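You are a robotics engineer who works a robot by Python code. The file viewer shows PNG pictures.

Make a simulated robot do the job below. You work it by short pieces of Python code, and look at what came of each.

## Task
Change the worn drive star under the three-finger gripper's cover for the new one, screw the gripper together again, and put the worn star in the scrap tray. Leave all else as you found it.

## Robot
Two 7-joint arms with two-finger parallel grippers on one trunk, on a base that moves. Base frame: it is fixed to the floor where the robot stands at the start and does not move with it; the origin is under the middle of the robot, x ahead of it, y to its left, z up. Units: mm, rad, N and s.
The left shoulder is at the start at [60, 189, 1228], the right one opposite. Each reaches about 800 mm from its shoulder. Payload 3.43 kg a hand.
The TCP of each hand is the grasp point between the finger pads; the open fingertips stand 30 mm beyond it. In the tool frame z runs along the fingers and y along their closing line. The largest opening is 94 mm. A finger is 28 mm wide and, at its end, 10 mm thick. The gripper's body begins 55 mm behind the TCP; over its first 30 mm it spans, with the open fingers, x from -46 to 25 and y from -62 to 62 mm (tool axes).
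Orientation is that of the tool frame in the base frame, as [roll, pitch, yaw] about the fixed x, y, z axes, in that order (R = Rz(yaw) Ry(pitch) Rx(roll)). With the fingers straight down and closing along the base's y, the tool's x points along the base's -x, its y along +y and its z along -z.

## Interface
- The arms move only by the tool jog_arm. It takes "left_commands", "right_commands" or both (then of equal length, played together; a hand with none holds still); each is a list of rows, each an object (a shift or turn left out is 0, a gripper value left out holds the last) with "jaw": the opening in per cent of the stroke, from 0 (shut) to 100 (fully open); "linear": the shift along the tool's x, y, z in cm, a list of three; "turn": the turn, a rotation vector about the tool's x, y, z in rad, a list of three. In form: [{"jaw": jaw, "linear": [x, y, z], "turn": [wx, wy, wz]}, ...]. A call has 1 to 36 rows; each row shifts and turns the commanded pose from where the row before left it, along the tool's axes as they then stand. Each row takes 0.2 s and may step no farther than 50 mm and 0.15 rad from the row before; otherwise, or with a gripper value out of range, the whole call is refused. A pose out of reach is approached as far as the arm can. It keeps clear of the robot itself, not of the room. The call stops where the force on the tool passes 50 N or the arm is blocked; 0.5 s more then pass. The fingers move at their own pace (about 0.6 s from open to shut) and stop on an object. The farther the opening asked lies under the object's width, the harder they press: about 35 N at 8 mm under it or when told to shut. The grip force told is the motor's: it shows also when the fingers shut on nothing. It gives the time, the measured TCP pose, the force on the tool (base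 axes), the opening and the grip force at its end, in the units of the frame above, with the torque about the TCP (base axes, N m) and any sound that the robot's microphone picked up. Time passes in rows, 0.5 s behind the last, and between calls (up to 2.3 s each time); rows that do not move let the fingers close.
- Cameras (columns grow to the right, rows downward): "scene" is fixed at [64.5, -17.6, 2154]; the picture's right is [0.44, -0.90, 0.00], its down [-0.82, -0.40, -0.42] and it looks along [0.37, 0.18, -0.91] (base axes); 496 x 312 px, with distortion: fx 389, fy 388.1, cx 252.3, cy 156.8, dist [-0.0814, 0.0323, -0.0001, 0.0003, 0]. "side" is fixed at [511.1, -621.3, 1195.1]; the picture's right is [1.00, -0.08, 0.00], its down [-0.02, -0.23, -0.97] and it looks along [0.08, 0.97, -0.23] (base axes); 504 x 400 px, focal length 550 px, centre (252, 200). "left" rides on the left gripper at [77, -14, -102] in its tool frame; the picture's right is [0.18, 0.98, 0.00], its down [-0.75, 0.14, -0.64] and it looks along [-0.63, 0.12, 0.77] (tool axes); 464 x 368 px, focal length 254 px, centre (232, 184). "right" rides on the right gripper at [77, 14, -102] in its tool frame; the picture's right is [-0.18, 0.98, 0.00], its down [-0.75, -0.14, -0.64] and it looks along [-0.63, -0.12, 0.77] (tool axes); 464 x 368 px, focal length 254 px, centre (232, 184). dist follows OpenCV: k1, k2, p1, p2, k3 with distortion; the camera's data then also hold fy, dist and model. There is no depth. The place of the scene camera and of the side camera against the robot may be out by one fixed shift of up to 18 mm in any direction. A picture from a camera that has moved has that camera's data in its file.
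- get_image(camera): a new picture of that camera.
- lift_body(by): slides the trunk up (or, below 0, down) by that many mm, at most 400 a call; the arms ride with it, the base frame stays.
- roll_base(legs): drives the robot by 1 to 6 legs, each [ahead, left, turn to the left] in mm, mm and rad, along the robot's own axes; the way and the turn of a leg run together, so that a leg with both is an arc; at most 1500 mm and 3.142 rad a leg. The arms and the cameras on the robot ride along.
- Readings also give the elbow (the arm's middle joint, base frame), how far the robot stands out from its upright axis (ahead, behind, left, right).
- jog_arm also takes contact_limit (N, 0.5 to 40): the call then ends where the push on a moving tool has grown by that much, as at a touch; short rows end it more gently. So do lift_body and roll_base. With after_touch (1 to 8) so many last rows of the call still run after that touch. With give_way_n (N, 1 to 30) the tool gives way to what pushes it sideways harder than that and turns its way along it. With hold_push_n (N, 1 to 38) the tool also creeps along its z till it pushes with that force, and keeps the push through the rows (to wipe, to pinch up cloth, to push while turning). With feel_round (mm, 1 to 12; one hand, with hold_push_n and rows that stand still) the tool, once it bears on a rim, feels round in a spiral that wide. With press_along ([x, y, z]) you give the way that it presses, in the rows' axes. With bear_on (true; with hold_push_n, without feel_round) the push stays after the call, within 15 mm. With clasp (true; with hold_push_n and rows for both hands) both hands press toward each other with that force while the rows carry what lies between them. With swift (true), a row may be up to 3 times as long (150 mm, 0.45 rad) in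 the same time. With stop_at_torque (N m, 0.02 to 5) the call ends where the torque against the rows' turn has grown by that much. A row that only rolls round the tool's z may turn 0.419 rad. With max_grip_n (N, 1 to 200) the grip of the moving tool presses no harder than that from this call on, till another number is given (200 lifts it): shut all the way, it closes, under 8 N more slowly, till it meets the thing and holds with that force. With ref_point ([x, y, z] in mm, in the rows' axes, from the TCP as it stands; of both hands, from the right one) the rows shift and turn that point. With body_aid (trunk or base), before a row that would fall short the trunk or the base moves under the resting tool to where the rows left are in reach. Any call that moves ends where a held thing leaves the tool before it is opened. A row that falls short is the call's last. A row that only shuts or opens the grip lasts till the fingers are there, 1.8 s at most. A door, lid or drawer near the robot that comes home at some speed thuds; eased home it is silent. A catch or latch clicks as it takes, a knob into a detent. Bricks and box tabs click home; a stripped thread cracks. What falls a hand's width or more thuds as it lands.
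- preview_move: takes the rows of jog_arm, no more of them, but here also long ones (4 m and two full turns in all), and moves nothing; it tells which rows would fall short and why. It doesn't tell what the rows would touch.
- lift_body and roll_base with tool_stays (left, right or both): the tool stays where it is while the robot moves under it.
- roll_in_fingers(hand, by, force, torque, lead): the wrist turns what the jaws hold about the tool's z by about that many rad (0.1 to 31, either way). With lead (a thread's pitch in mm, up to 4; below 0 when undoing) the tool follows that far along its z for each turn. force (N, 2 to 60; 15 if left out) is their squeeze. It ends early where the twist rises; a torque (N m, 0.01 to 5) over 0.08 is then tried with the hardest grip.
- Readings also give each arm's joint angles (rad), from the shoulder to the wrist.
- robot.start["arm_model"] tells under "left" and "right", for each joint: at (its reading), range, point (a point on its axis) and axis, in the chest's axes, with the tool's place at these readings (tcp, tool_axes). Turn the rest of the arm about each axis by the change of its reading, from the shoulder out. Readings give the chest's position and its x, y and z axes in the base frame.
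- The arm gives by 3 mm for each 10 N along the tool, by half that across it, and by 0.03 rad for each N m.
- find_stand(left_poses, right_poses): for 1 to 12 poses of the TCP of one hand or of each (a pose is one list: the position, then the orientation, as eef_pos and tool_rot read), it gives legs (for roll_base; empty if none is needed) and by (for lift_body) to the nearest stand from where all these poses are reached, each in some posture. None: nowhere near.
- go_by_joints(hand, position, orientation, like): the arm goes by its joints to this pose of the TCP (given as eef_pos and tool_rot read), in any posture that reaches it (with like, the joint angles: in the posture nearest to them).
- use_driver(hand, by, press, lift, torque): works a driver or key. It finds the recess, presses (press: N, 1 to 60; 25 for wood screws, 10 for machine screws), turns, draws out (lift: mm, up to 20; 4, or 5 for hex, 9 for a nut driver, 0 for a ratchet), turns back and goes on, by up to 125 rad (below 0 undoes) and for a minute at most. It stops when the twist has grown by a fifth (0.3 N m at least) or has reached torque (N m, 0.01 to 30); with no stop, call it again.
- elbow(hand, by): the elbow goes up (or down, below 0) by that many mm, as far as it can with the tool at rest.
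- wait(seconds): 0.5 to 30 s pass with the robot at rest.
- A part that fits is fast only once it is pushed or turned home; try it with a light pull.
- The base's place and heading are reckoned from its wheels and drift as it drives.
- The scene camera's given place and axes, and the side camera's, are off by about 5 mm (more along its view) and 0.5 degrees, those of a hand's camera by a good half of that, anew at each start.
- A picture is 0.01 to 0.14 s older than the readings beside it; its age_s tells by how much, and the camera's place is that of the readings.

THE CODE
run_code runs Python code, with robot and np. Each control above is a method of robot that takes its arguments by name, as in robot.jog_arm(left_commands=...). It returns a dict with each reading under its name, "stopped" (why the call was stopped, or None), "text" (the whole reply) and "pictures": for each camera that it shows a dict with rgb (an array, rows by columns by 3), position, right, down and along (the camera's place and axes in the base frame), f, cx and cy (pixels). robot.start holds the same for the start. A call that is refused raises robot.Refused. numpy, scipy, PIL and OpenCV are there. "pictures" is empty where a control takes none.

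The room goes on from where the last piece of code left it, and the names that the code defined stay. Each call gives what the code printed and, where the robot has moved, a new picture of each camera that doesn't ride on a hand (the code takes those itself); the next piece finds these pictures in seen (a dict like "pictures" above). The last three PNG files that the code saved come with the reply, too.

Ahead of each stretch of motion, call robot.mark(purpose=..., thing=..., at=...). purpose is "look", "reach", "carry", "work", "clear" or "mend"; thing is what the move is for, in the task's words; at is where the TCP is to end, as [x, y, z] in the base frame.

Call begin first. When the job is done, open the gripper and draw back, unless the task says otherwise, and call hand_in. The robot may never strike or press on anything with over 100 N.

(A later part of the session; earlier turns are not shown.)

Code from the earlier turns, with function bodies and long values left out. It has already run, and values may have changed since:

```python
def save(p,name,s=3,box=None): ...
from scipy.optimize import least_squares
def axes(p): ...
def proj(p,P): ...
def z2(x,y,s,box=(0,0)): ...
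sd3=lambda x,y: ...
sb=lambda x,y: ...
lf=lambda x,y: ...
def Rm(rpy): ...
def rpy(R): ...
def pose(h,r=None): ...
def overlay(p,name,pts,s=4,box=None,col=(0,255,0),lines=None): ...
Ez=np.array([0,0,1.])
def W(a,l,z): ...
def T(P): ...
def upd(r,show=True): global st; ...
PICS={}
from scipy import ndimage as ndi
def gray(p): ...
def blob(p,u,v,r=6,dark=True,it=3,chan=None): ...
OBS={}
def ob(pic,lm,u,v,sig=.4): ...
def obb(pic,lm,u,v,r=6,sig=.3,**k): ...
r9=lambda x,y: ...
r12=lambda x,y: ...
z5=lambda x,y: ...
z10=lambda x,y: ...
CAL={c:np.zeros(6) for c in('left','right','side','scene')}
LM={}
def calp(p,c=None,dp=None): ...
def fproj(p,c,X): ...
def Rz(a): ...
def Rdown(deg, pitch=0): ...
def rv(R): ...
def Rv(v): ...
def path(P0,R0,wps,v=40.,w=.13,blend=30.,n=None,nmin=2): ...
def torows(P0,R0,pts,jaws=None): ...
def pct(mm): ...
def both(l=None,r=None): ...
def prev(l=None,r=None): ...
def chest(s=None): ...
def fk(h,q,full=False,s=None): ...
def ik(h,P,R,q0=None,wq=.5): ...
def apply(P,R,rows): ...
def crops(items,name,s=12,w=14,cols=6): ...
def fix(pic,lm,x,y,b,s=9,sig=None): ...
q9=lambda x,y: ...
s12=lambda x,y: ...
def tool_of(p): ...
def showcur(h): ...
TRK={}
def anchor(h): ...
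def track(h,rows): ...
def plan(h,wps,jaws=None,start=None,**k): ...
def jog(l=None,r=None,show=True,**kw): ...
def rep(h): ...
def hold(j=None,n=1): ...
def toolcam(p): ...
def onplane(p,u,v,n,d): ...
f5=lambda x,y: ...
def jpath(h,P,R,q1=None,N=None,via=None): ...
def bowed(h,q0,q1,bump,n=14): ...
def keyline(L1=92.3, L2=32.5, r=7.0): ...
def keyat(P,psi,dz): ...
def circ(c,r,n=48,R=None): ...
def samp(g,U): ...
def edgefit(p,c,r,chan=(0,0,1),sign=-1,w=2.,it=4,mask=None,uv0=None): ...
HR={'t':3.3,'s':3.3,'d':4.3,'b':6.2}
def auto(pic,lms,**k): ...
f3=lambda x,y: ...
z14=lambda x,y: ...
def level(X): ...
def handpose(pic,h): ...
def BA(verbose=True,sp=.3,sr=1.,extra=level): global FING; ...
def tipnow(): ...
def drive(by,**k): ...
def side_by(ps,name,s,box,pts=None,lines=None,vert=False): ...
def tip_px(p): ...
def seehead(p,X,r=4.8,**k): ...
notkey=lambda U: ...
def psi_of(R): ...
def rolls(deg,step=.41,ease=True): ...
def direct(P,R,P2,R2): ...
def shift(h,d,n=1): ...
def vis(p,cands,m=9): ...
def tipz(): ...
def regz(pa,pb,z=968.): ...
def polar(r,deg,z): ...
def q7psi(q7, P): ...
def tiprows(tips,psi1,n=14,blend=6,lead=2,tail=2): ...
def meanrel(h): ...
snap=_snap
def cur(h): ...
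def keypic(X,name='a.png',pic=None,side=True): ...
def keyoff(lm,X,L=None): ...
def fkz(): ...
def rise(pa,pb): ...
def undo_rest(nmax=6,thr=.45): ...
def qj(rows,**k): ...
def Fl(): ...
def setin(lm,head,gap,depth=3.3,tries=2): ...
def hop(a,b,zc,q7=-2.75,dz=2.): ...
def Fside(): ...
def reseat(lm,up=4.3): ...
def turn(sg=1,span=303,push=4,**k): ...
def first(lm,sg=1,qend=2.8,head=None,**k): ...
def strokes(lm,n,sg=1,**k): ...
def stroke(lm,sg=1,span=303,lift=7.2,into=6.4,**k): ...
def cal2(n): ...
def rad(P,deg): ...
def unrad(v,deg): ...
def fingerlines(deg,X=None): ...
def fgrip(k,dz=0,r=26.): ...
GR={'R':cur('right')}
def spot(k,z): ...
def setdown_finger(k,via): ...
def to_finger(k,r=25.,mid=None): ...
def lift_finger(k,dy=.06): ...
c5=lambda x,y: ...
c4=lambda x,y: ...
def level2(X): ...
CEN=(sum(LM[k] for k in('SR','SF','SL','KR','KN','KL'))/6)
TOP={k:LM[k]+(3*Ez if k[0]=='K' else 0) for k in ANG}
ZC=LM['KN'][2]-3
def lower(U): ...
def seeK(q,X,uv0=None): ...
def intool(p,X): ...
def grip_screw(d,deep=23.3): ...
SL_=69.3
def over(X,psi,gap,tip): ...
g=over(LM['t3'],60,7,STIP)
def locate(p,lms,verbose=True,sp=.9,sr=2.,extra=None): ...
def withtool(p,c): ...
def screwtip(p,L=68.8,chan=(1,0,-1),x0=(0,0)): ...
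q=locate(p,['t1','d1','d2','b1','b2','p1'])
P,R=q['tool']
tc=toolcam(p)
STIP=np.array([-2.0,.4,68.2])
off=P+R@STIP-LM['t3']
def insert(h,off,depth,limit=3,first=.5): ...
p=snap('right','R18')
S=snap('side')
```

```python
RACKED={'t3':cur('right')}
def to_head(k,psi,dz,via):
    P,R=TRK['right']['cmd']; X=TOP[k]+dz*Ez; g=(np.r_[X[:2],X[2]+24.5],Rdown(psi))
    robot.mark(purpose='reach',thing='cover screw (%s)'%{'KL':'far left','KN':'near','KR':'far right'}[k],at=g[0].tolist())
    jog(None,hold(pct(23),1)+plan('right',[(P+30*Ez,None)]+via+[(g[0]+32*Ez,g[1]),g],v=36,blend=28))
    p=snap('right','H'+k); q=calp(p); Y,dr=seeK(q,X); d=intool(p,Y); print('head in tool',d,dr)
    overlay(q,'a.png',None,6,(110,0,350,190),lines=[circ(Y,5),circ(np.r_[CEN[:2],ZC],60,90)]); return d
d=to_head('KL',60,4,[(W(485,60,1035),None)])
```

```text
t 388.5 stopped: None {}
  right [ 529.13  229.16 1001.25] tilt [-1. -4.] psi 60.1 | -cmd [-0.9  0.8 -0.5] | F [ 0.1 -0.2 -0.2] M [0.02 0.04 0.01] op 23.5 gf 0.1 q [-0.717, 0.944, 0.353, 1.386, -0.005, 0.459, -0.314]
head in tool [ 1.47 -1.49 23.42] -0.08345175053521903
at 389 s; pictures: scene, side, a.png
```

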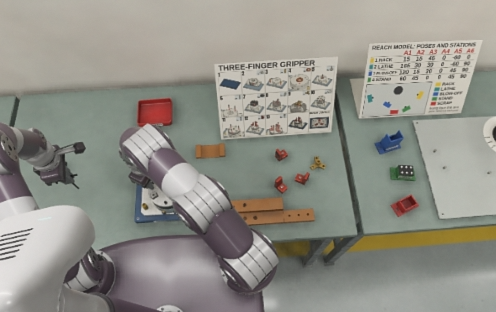

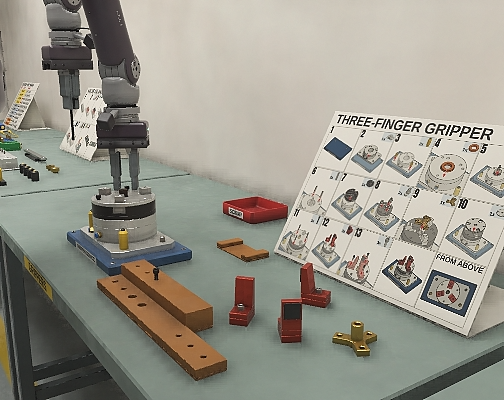

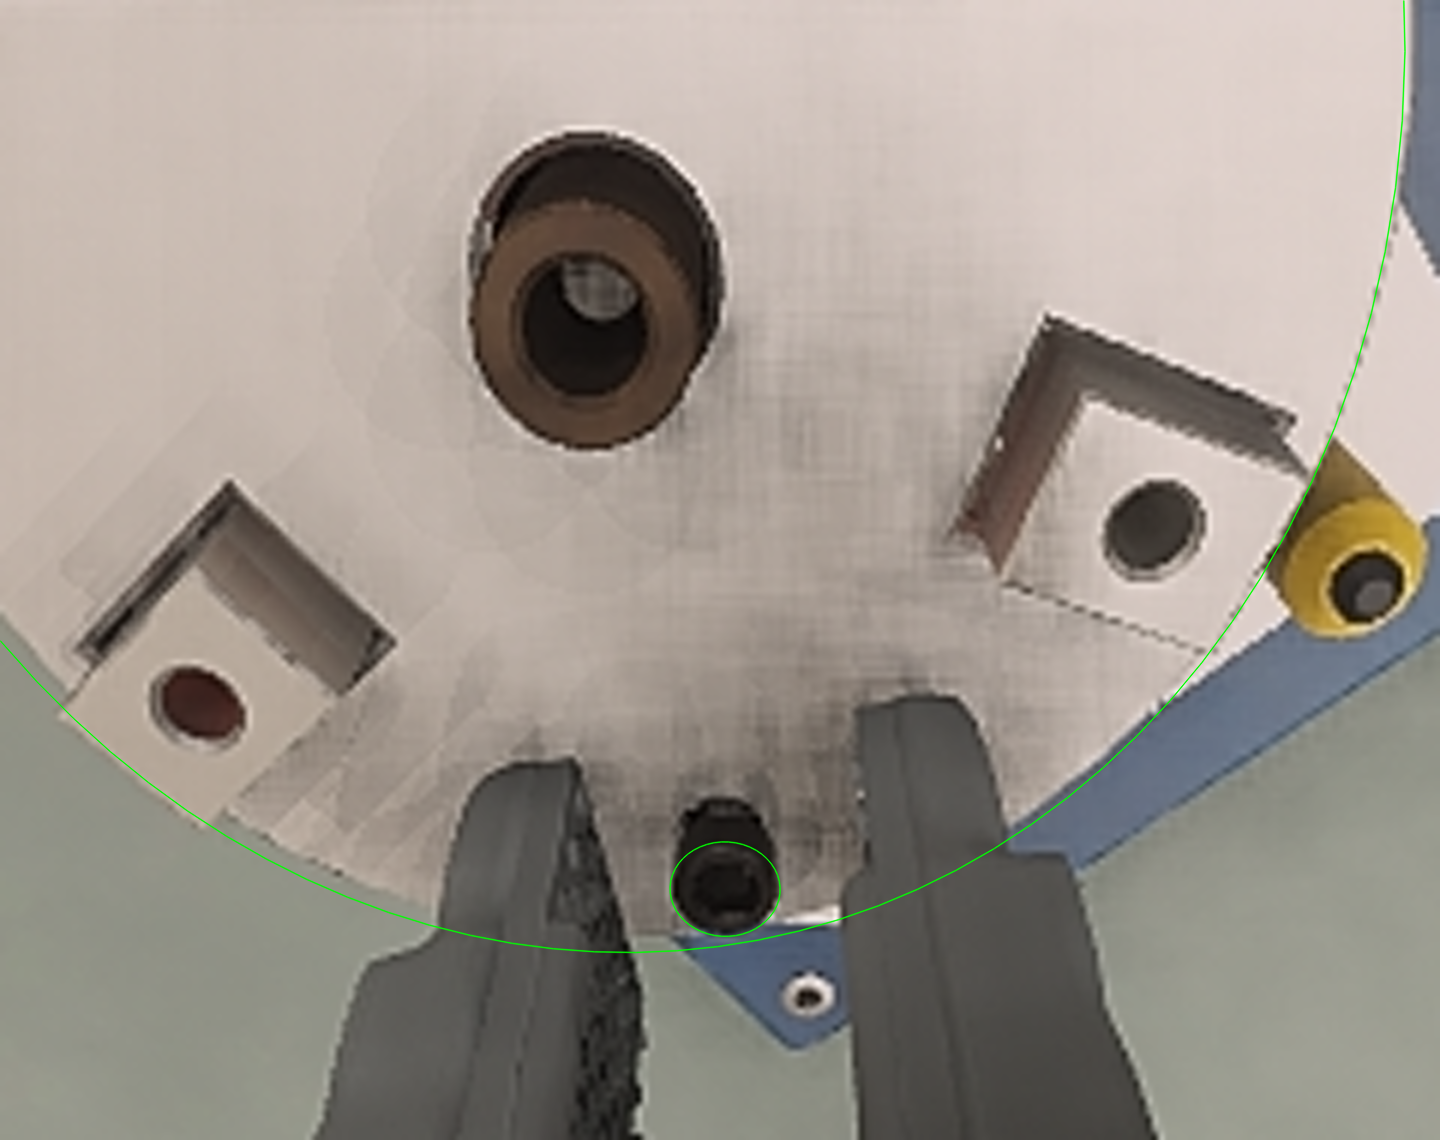

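```python
def pull_screw(k,d):
    grip_screw(d); GR[k]=cur('right'); snap('right','G'+k)
    robot.mark(purpose='carry',thing='cover screw, out of its hole',at=(GR[k][0]+42*Ez).tolist())
    r=jog(None,shift('right',6*Ez,2)+shift('right',36*Ez,4),contact_limit=5); return not r['stopped']
def screwtip(p,L=68.3,x0=(0,0),show=None):
    tc=toolcam(p); a=p['rgb'].astype(float); g=ndi.gaussian_filter(np.minimum(a[...,0]-.6*a[...,2],55),.4)
    def score(x,y):
        tip=np.array([x,y,L]); c=proj(tc,tip)[0]; U=proj(tc,circ(tip-[0,0,.4],2.7,24)[:-1]); N=U-c; N/=np.linalg.norm(N,axis=1)[:,None]; k=N[:,1]<-.3
        e=(samp(g,U+.8*N)-samp(g,U-.8*N))[k].mean()
        ax=np.array([tip*(1-t)+np.array([.3,0,29])*t for t in(.06,.1,.14)]); C_=proj(tc,ax); w=2.9*tc['f']/((ax-tc['position'])@tc['along'])
        fl=sum((samp(g,C_+np.c_[s*(w+.7),0*w])-samp(g,C_+np.c_[s*(w-.7),0*w])).mean() for s in(1,-1))/2
        return e+.6*fl
    xs=np.arange(-4,4.01,.2)+x0[0]; ys=np.arange(-1.4,1.41,.2)+x0[1]; Z=np.array([[score(x,y) for y in ys] for x in xs]); i,j=np.unravel_index(Z.argmax(),Z.shape)
    return np.array([xs[i],ys[j],L])
print(screwtip(PICS['R17']))
def to_rack(hole,psi,via,lms):
    global STIP
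    g=over(LM[hole],psi,11,np.array([0,0,68.3]))
    robot.mark(purpose='carry',thing='cover screw, into the rack',at=(g[0]-38*Ez).tolist())
    jog(None,plan('right',via+[(g[0]+35*Ez,g[1]),g],v=36,blend=25))
    p=snap('right','O'+hole); q=locate(p,lms); STIP=screwtip(p); P,R=q['tool']; off=P+R@STIP-LM[hole]; print('tip',STIP,'tip-hole',T(off))
    overlay(q,'a.png',[P+R@STIP],12,(195,70,275,150),lines=[circ(LM[hole],3.6),circ(P+R@STIP,2.7)]); return off
if pull_screw('KL',d):
    P,R=TRK['right']['cmd']; off=to_rack('t2',60,[(P+28*Ez,None),(W(480,70,1066),None)],['d1','d2','b1','p1'])
```

```text
[-2.8  0.2 68.3]
t 389.3 stopped: None {}
  right [ 530.96  227.35 1002.15] tilt [-1. -3.] psi 60.1 | -cmd [0.3 0.5 0.3] | F [ 0.5  2.7 -0.7] M [ 0.04 -0.    0.01] op 8.5 gf 34.8 q [-0.712, 0.944, 0.353, 1.388, -0.003, 0.459, -0.323]
t 391.6 stopped: None {}
  right [ 530.02  225.95 1044.9 ] tilt [-2. -5.] psi 60.1 | -cmd [-0.5 -0.7  0.8] | F [ 0.5  0.2 -0.1] M [-0.01 -0.03 -0.03] op 8.5 gf 34.7 q [-0.712, 0.831, 0.34, 1.454, -0.005, 0.52, -0.321]
t 394.5 stopped: None {}
  right [457.17 -31.06 970.37] tilt [-0. -1.] psi 60.0 | -cmd [ 0.2 -0.2 -0.3] | F [-0.5 -0.2  1.2] M [0.   0.01 0.  ] op 8.5 gf 35.4 q [-0.12, 0.665, 0.74, 1.866, -0.007, -0.129, -0.911]
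locate [ 0.08  0.87  0.64  1.21 -0.33  0.14] res {'d1': 0.2, 'd2': 0.1, 'b1': 0.2, 'p1': 0.1}
tip [-2.2 -0.2 68.3] tip-hole [ 1.62  2.08 10.11]
at 394 s; pictures: scene, side, a.png
```

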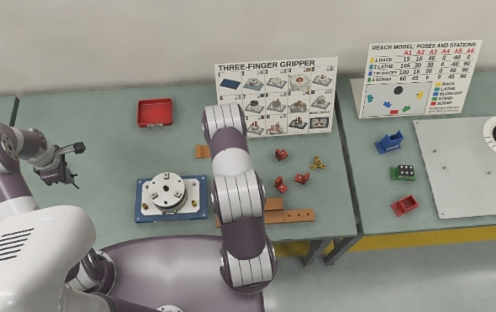

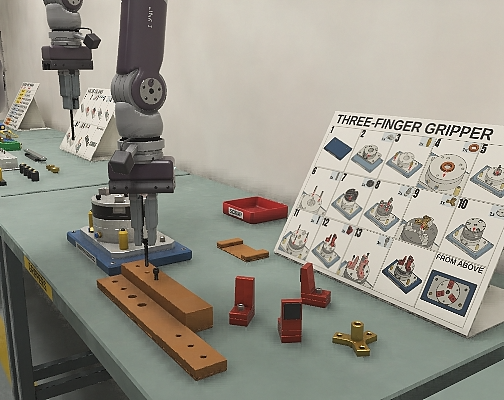

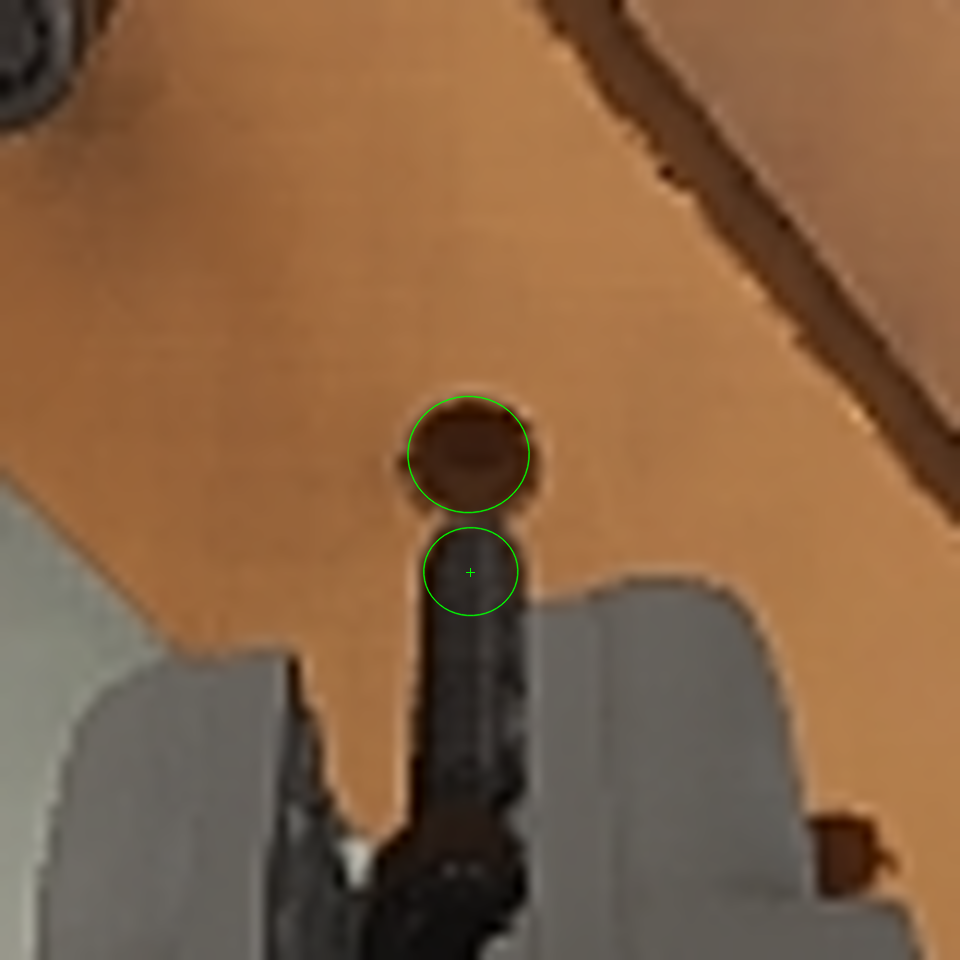

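```python
off=off+TRK['right']['cmd'][1]@np.array([.8,.1,0])
r=insert('right',off,30); RACKED['t2']=cur('right')
S=snap('side'); save(S,'b.png',12,(110,220,190,300))
```

```text
t 397.0 stopped: stopped in row 9 (right hand): the force on the tool changed by as much as was asked; the commanded pose now lies on the row's line, as far along as the tool got {'stopped in row 9 (right hand)': "the force on the tool changed by as much as was asked; the commanded pose now lies on the row's line, as far along as the tool got"}
  right [457.13 -32.32 932.76] tilt [-1.  3.] psi 59.9 | -cmd [0. 0. 0.] | F [-0.3  0.9 -0.5] M [ 0.07 -0.04 -0.03] op 8.5 gf 35.3 q [-0.112, 0.792, 0.763, 1.761, -0.017, -0.175, -0.909]
at 397 s; pictures: scene, side, b.png
```

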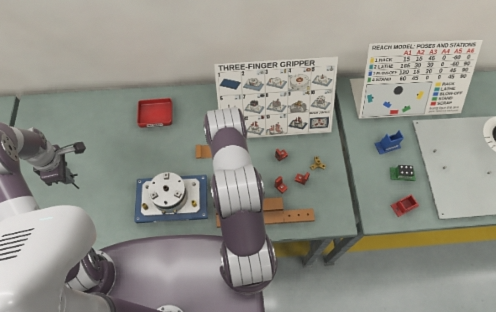

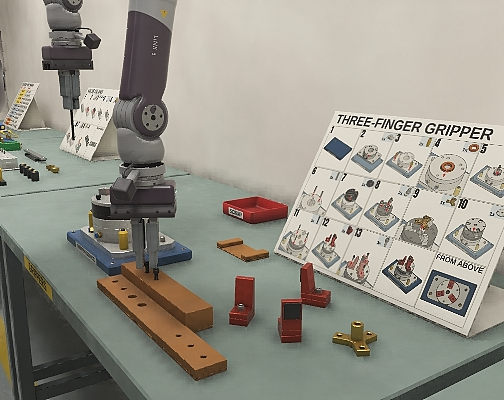

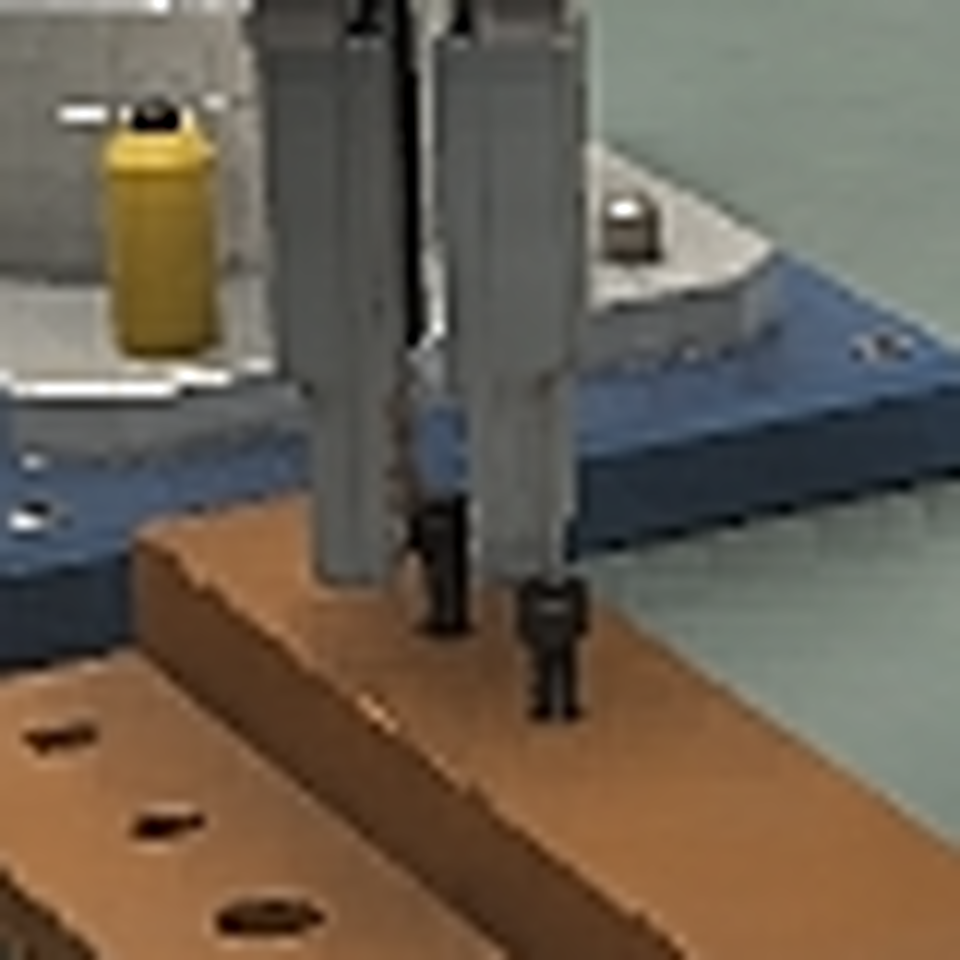

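```python
d=to_head('KN',45,2.6,[(W(452,55,1030),None)])
```

```text
t 399.7 stopped: None {}
  right [454.91 187.9  999.54] tilt [ 3. -2.] psi 45.1 | -cmd [-1.4  1.4 -0.7] | F [0.  0.1 0.7] M [-0.04  0.   -0.01] op 22.7 gf 0.0 q [-0.766, 0.74, 0.527, 1.665, -0.016, 0.206, 0.002]
head in tool [ 0.63 -2.21 22.52] -0.11226101457298837
at 400 s; pictures: scene, side, a.png
```

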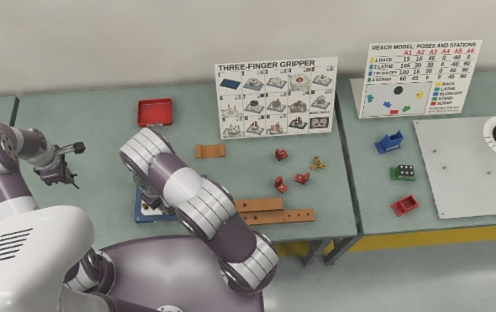

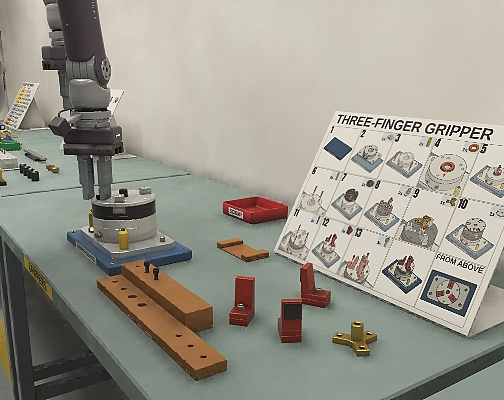

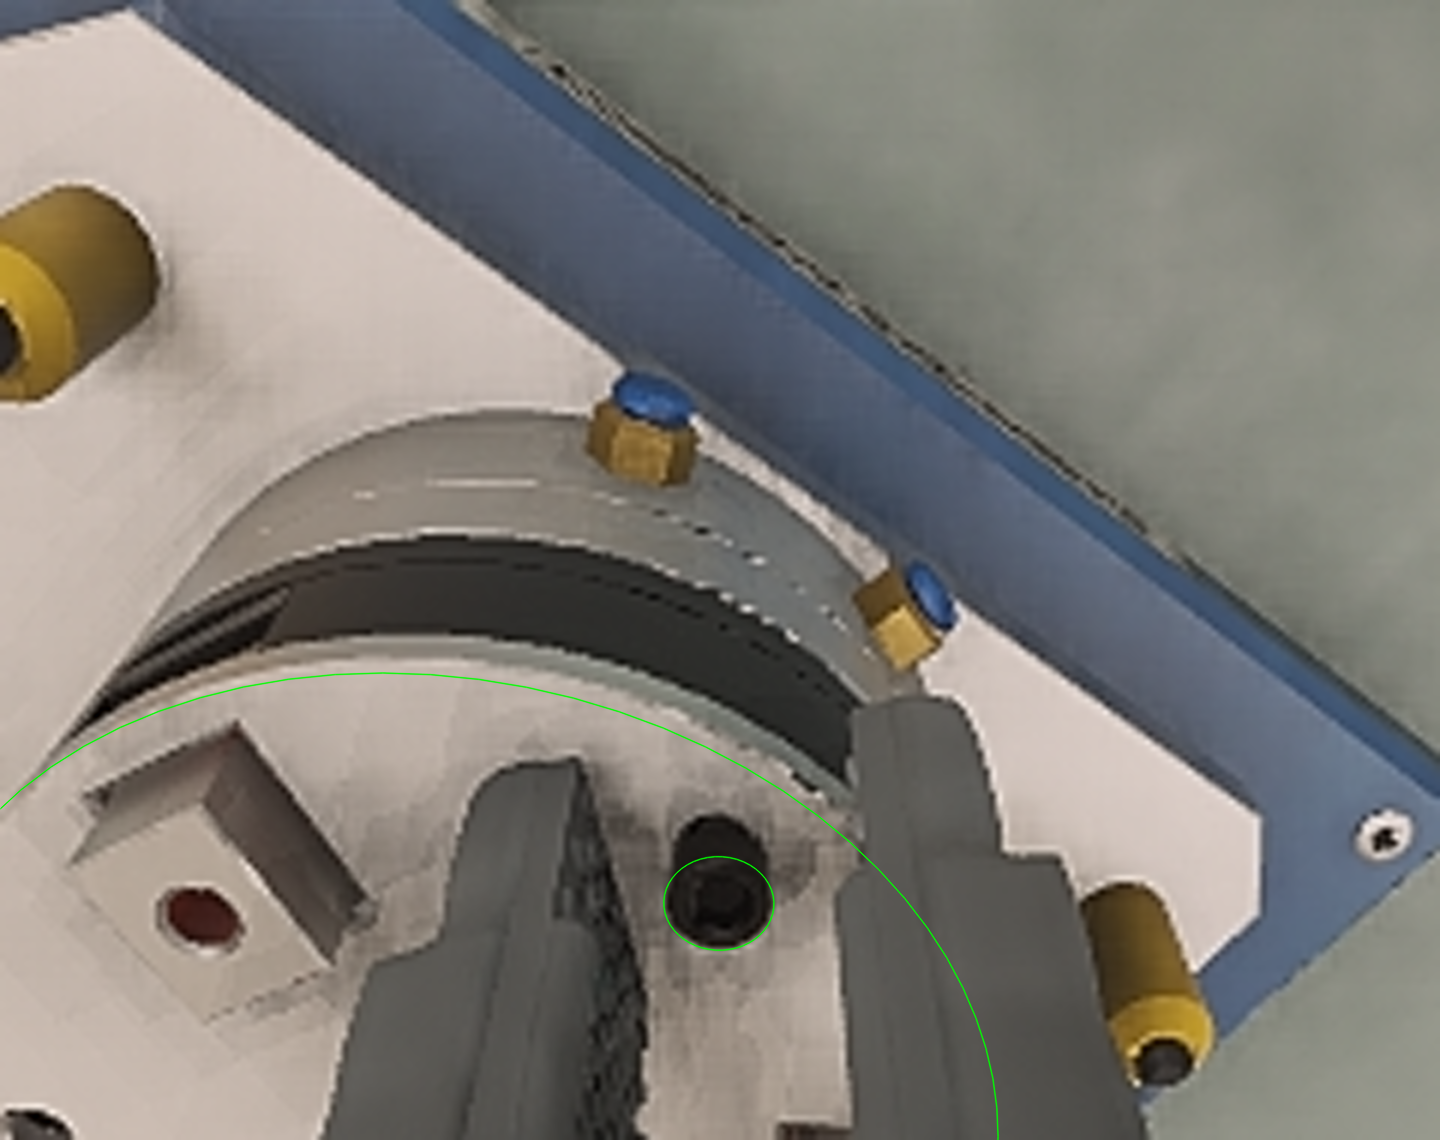

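```python
c6=lambda x,y:z2(x,y,6,(110,0))
q=locate(PICS['HKN'],[],extra={'p4':c6(1385,835),'hR':c6(202,918)}); Y,dr=seeK(q,TOP['KN']+2.6*Ez); d=intool(q,Y); print(d,T(Y))
jog(None,[{'linear':[.085*d[0],.085*d[1],.1*(d[2]-24)],'jaw':pct(16)}])
robot.mark(purpose='work',thing='cover screw (near): roll it out',at=cur('right')[0].tolist())
r=robot.roll_in_fingers(hand='right',by=-13,force=20,lead=-1.); upd(r,False); anchor('right'); rep('right'); print(r['t'],r['stopped'],{k:v for k,v in r.items() if k not in robot.start})
p=snap('right'); save(p,'a.png',6,(110,0,350,190)); save(snap('side'),'b.png',12,(75,140,165,225))
```

```text
locate [-1.68  1.52 -0.59 -0.51  0.53  2.42] res {'p4': 0.2, 'hR': 0.2}
[-0.2  -2.38 23.92] [457.85 185.12 976.37]
t 400.5 stopped: None {}
  right [ 458.74  184.05 1000.11] tilt [ 1. -3.] psi 45.2 | -cmd [ 0.6 -0.8 -0.1] | F [ 0.1 -0.9 -0.1] M [ 0.01 -0.03  0.  ] op 16.0 gf 0.0 q [-0.757, 0.742, 0.527, 1.663, -0.014, 0.208, -0.009]
  right [ 457.4   186.17 1005.83] tilt [-4. -7.] psi -164.6 | -cmd [0. 0. 0.] | F [ 0.2  1.  -0.1] M [ 0.   -0.01  0.  ] op 8.6 gf 23.4 q [-0.763, 0.705, 0.562, 1.642, -0.016, 0.241, -2.623]
420.1 it has come off its thread and is still held {'fingers rolled': -5.76, 'strokes': 3}
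at 420 s; pictures: scene, side, a.png, b.png
```

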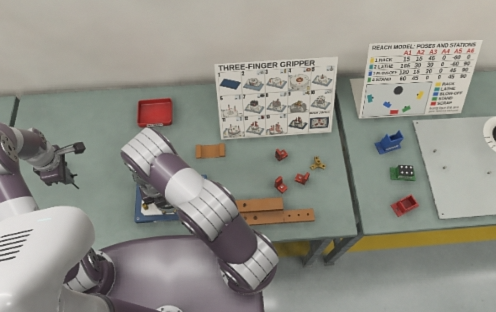

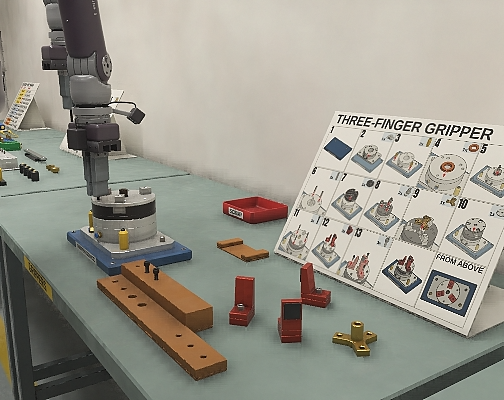

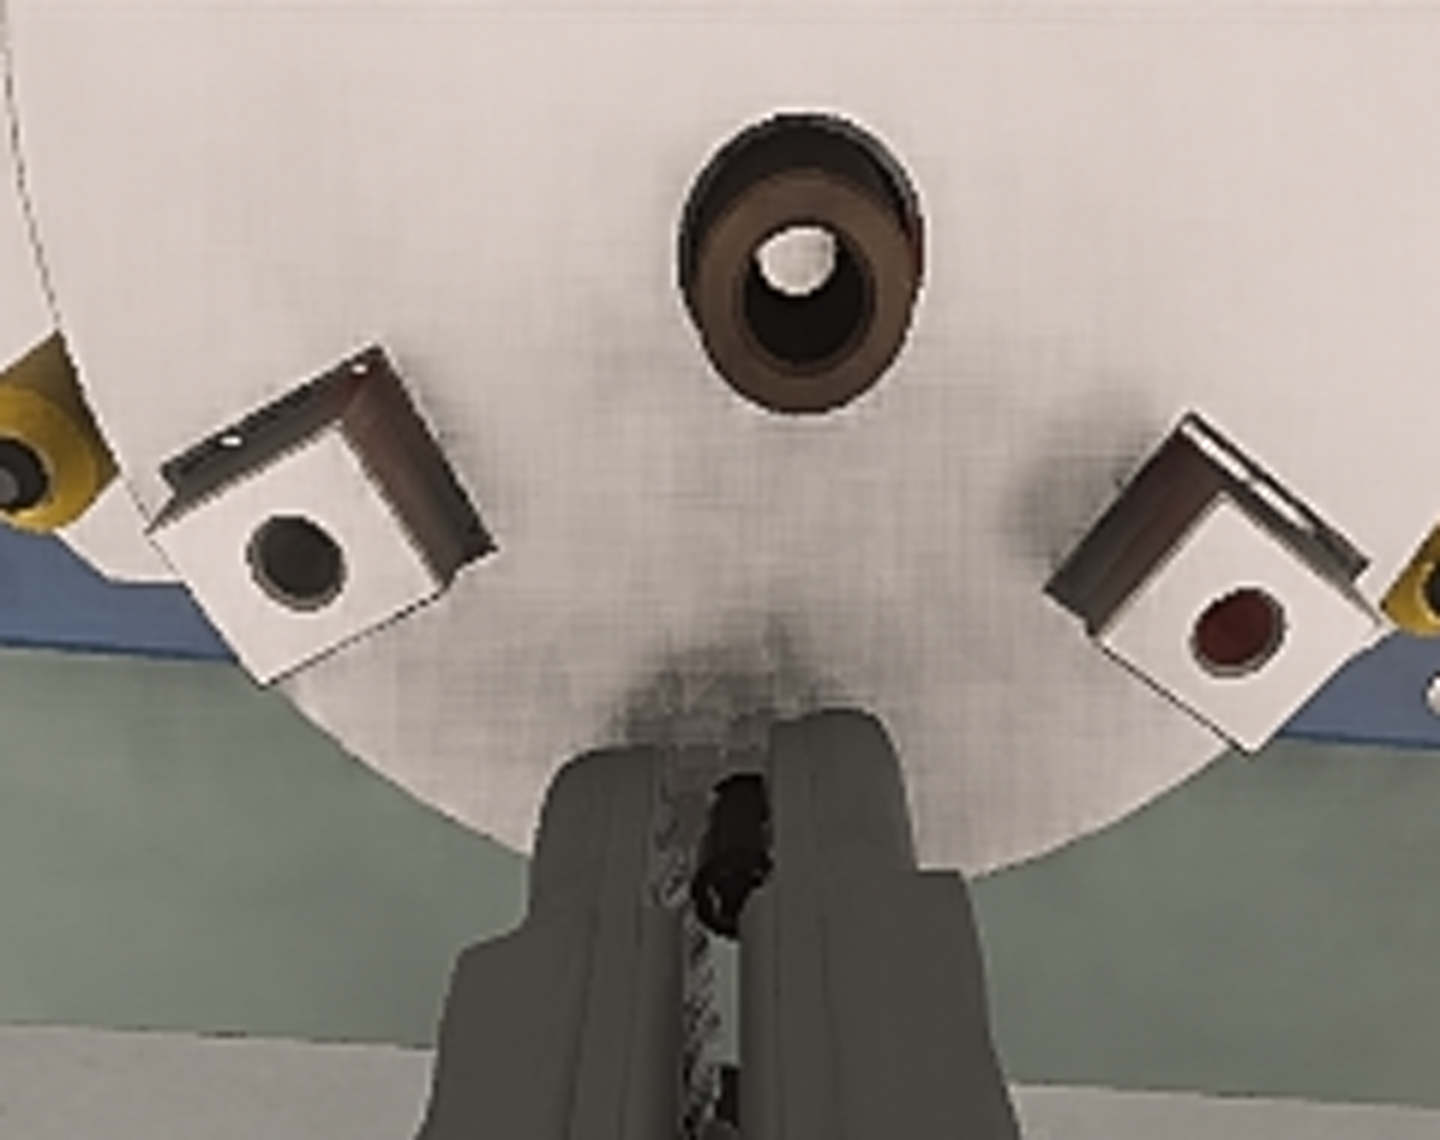

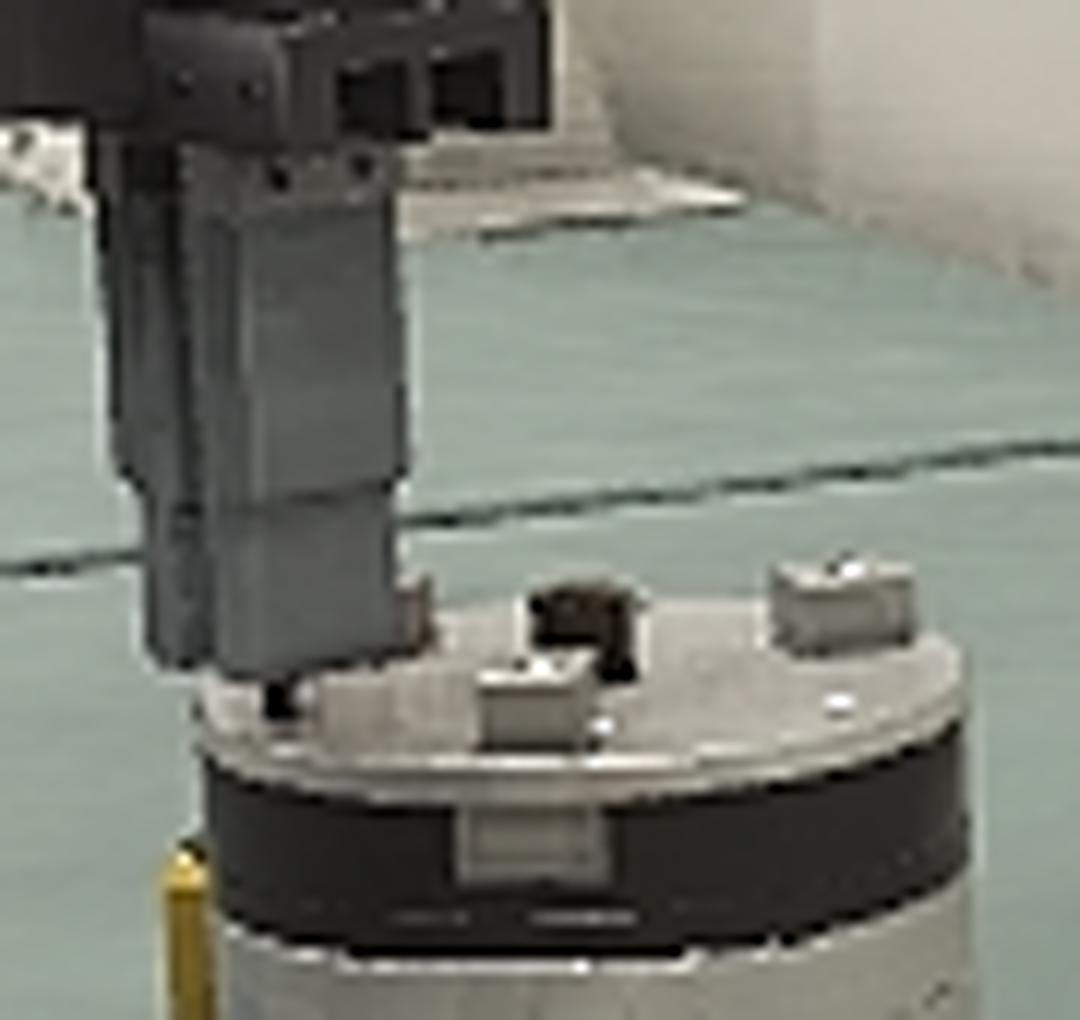

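```python
robot.mark(purpose='carry',thing='cover screw (near), out of its hole',at=(cur('right')[0]+37*Ez).tolist())
rows=shift('right',37*Ez,5); rows[0]['jaw']=0.
r=jog(None,rows,contact_limit=5)
if not r['stopped']:
    P,R=TRK['right']['cmd']; off=to_rack('s1',95,[(P+14*Ez,None),(P+W(-35,-60,18),Rdown(178)),(W(417,-120,1020),Rdown(120))],['s2','s3']); save(PICS['Os1'],'b.png',3)
```

```text
t 422.0 stopped: None {}
  right [ 456.87  184.27 1043.8 ] tilt [-3. -7.] psi -164.6 | -cmd [-0.3 -1.   0.5] | F [-0.  -0.9  0. ] M [ 0.01 -0.05 -0.02] op 8.6 gf 23.5 q [-0.761, 0.599, 0.539, 1.707, -0.012, 0.302, -2.628]
t 426.6 stopped: None {}
  right [ 417.76 -219.04  950.28] tilt [-3.  3.] psi 95.0 | -cmd [ 0.4  0.8 -1.7] | F [-0.6  0.1 -0.4] M [-0.    0.04  0.  ] op 8.6 gf 23.4 q [0.62, 0.667, 0.85, 1.719, -0.014, -0.091, -2.253]
locate [-0.47 -0.69  1.19 -0.23 -0.31  0.98] res {'s2': 0.4, 's3': 0.3}
tip [ 0.  -0.6 68.3] tip-hole [1.14 1.11 7.86]
at 427 s; pictures: scene, side, a.png, b.png
```

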